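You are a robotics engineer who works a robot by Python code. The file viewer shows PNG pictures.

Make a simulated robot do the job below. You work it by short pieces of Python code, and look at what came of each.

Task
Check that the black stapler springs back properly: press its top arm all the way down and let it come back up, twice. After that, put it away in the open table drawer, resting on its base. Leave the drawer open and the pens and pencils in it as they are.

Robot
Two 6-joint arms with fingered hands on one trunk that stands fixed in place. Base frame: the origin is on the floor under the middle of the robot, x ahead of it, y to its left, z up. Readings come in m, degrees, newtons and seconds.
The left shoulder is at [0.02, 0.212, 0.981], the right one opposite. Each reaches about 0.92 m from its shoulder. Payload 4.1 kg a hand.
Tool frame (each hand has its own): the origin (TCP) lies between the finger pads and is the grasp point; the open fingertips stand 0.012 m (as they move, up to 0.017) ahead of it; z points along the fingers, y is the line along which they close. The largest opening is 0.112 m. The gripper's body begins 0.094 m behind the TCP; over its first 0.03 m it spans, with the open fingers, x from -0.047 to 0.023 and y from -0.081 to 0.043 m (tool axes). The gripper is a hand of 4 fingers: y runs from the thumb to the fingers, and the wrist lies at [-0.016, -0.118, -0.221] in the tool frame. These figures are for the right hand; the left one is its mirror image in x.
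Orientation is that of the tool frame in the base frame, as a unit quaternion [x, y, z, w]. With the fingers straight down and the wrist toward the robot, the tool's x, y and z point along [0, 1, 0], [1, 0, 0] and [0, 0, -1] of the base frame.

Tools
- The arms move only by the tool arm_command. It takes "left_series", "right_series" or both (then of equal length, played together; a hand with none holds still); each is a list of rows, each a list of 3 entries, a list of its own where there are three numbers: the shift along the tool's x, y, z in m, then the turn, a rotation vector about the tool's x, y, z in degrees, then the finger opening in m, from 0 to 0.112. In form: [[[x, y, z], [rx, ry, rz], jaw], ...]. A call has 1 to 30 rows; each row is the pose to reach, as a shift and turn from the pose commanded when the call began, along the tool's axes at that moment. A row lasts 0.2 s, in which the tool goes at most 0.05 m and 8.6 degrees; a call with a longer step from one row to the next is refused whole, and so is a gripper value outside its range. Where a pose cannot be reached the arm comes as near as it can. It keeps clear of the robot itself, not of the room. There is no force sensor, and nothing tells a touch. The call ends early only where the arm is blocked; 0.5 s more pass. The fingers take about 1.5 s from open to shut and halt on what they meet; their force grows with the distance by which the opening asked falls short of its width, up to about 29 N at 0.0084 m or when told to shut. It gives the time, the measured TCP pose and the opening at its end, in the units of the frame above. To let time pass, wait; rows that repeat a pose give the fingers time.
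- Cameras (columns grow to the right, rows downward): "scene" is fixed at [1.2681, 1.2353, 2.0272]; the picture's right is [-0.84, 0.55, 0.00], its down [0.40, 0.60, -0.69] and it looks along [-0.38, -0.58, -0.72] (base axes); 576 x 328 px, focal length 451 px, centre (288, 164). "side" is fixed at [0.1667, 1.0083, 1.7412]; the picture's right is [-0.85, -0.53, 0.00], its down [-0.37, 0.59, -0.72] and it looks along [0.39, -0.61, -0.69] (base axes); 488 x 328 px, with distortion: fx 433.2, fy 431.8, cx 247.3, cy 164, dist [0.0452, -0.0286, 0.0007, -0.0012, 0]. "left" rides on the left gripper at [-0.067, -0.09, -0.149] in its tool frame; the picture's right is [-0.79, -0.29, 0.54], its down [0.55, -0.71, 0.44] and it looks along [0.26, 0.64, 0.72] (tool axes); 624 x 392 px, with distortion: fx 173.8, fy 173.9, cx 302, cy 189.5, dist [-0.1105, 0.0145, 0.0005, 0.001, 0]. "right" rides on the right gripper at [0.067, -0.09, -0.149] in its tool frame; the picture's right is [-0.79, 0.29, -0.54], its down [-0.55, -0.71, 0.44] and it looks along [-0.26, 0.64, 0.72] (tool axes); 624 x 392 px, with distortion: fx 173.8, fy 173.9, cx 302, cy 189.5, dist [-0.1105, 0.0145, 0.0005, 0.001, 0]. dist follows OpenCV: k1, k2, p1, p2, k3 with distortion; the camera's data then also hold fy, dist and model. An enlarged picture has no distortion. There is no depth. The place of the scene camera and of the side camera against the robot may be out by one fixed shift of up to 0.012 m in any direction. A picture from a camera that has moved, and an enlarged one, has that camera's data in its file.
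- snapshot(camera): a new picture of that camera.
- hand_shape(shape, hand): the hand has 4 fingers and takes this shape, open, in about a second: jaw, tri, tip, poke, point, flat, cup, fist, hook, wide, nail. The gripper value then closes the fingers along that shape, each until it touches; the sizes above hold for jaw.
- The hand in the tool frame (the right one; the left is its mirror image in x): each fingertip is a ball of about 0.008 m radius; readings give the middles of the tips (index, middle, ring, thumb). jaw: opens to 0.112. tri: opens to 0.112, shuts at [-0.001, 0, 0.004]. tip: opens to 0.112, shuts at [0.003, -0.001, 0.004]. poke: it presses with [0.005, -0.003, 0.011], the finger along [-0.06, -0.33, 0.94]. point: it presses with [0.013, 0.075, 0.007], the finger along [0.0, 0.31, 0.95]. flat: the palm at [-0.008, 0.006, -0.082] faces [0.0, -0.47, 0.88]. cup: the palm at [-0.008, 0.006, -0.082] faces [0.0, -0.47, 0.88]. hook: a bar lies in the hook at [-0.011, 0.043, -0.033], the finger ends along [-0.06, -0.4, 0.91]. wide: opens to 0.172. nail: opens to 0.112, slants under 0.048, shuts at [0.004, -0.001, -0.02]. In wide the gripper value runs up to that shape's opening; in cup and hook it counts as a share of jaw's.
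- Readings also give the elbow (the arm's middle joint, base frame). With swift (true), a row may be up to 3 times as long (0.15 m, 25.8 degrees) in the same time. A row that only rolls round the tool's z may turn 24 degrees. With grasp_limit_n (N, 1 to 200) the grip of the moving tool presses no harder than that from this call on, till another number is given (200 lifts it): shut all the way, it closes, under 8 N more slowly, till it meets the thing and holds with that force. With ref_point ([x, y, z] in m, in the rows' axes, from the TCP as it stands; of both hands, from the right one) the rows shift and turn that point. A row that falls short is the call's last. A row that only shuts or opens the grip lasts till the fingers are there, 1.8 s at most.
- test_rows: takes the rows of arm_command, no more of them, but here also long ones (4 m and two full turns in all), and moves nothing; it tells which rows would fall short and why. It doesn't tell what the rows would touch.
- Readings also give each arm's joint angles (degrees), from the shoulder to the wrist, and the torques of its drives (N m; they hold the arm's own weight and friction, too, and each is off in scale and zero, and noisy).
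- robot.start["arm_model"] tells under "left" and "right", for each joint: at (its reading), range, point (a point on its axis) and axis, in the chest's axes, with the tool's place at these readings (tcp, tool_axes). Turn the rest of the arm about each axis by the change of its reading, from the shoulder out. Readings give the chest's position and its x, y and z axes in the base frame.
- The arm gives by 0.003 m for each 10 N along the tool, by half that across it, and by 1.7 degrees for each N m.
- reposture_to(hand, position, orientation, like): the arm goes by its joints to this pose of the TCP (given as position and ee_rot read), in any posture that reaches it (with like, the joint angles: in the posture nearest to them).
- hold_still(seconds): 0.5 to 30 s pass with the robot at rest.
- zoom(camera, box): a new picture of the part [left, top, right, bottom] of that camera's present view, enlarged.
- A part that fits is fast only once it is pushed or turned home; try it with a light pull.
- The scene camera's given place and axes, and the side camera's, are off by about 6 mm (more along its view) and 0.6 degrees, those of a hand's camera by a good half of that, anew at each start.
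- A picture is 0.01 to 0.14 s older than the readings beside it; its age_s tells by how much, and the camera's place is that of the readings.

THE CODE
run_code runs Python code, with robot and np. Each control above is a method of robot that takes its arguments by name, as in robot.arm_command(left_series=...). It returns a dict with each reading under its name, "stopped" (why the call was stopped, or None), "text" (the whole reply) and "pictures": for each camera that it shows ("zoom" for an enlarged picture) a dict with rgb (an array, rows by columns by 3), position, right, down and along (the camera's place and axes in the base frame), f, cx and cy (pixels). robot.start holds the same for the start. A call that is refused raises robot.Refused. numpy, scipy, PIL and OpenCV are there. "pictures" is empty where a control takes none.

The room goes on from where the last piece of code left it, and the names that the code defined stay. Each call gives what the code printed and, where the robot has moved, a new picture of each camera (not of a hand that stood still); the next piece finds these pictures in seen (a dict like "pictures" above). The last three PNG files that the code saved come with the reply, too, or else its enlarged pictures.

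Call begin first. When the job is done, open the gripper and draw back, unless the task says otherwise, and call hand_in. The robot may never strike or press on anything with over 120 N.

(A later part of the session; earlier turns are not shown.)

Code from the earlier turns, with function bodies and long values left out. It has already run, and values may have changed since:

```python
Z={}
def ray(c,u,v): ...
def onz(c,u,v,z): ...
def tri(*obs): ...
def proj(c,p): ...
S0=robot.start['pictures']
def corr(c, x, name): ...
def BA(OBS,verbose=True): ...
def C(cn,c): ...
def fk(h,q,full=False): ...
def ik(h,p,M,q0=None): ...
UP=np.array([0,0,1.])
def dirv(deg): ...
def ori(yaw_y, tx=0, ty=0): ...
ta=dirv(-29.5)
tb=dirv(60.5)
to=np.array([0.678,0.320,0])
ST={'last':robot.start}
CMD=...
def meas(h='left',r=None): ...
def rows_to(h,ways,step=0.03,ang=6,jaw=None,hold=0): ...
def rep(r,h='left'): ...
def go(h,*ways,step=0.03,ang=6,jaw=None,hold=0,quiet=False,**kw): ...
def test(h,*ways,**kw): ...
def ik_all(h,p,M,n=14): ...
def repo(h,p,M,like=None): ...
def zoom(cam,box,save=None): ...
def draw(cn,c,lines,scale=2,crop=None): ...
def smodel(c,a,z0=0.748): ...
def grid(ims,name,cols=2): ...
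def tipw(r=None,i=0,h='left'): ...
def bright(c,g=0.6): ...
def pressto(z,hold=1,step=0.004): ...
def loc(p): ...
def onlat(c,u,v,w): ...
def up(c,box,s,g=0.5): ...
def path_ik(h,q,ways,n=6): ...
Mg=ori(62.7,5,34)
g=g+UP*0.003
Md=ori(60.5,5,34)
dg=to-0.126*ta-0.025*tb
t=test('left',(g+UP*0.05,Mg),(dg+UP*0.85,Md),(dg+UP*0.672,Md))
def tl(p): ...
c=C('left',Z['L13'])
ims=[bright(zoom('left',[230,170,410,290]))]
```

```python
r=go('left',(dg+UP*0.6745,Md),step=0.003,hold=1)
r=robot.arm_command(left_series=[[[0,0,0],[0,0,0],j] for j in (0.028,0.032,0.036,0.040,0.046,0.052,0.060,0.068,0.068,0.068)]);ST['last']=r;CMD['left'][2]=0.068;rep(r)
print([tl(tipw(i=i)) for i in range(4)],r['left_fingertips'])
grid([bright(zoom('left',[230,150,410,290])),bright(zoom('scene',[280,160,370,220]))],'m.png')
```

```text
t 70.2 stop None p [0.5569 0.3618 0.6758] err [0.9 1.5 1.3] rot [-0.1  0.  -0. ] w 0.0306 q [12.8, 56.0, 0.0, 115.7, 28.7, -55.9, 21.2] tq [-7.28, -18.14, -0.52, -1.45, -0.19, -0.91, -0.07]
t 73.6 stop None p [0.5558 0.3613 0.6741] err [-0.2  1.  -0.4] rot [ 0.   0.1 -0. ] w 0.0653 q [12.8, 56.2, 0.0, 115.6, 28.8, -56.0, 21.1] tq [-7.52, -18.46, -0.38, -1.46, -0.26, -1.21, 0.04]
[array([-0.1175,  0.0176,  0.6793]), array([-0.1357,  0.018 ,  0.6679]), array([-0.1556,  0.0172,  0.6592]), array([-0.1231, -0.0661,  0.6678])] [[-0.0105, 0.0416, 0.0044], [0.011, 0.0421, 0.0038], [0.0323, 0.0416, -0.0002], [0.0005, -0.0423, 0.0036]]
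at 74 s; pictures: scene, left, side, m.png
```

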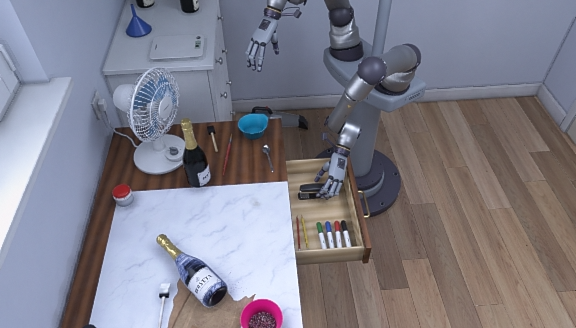

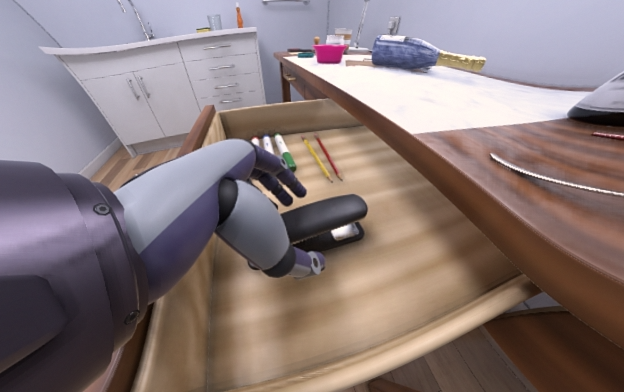

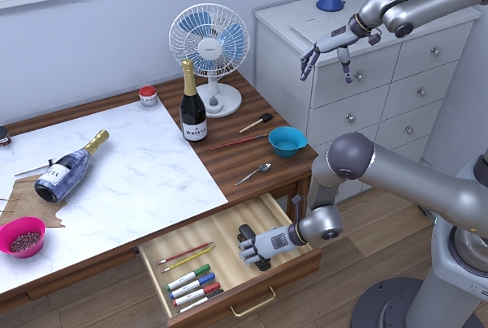

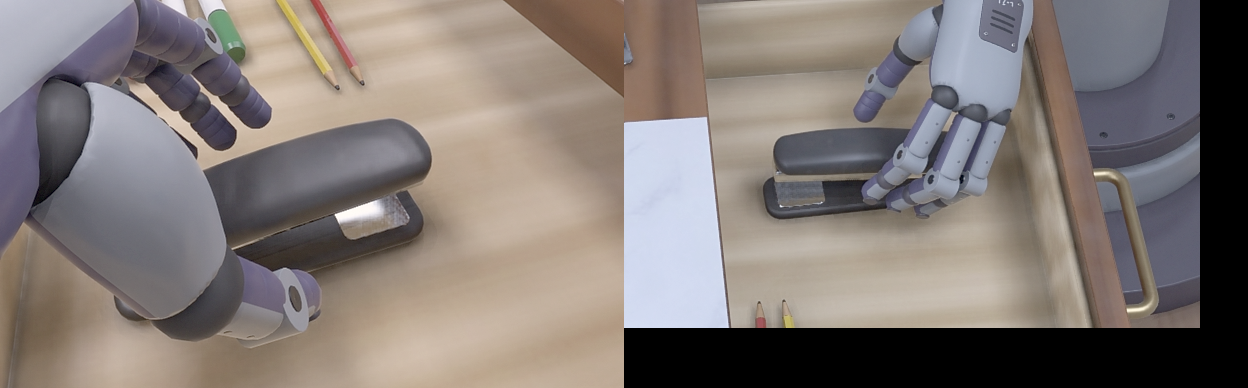

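```python
r=go('left',(dg+UP*0.75,Md),step=0.012)
r=go('left',(dg+UP*0.98,Md),step=0.03,jaw=0.112,hold=2)
r=robot.hold_still(seconds=2);ST['last']=r
a=zoom('scene',[240,140,420,280]);b=zoom('side',[120,185,340,328])
s=robot.snapshot(camera='scene')['pictures']['scene']
grid([Z['scene_d']['rgb'],a['rgb'],Z['side_d']['rgb'],b['rgb'],S0['scene']['rgb'],s['rgb']],'m.png')
```

```text
t 75.4 stop None p [0.5563 0.3592 0.7517] err [ 0.3 -1.1  1.7] rot [-0.  -0.1 -0. ] w 0.0653 q [9.4, 44.5, 0.0, 118.7, 36.1, -49.1, 14.5] tq [-6.9, -17.24, -0.58, -2.35, -0.48, -1.1, 0.01]
t 77.5 stop None p [0.5559 0.3595 0.9796] err [-0.1 -0.8 -0.4] rot [0.1 0.1 0.1] w 0.1073 q [5.3, 14.3, 0.0, 106.1, 91.7, -30.1, -49.5] tq [-5.14, -13.23, -0.53, -5.27, -0.36, 0.13, 0.07]
at 80 s; pictures: scene, left, side, m.png
```

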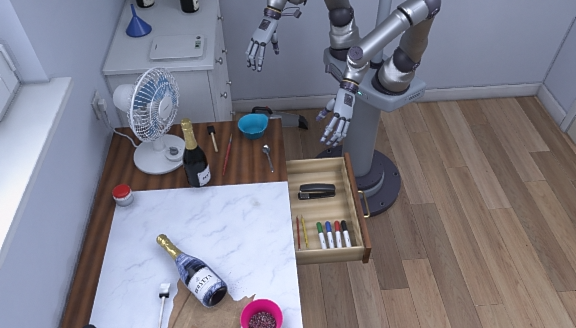

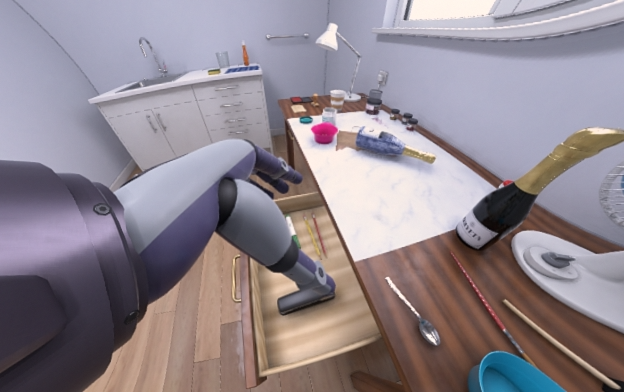

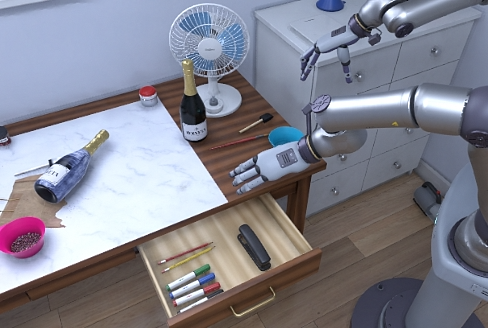

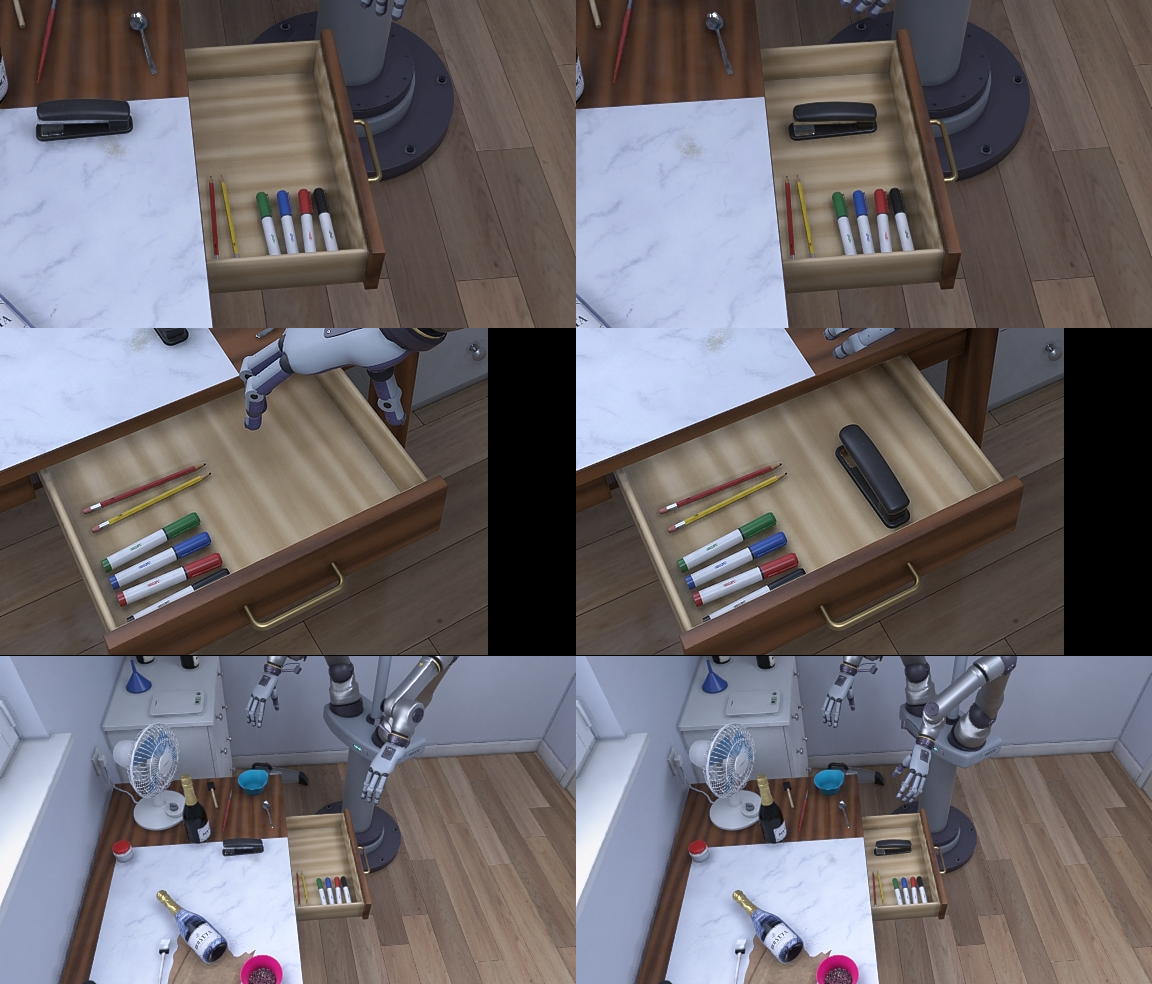

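Request:
hand_in()

```text
Handed in.
```

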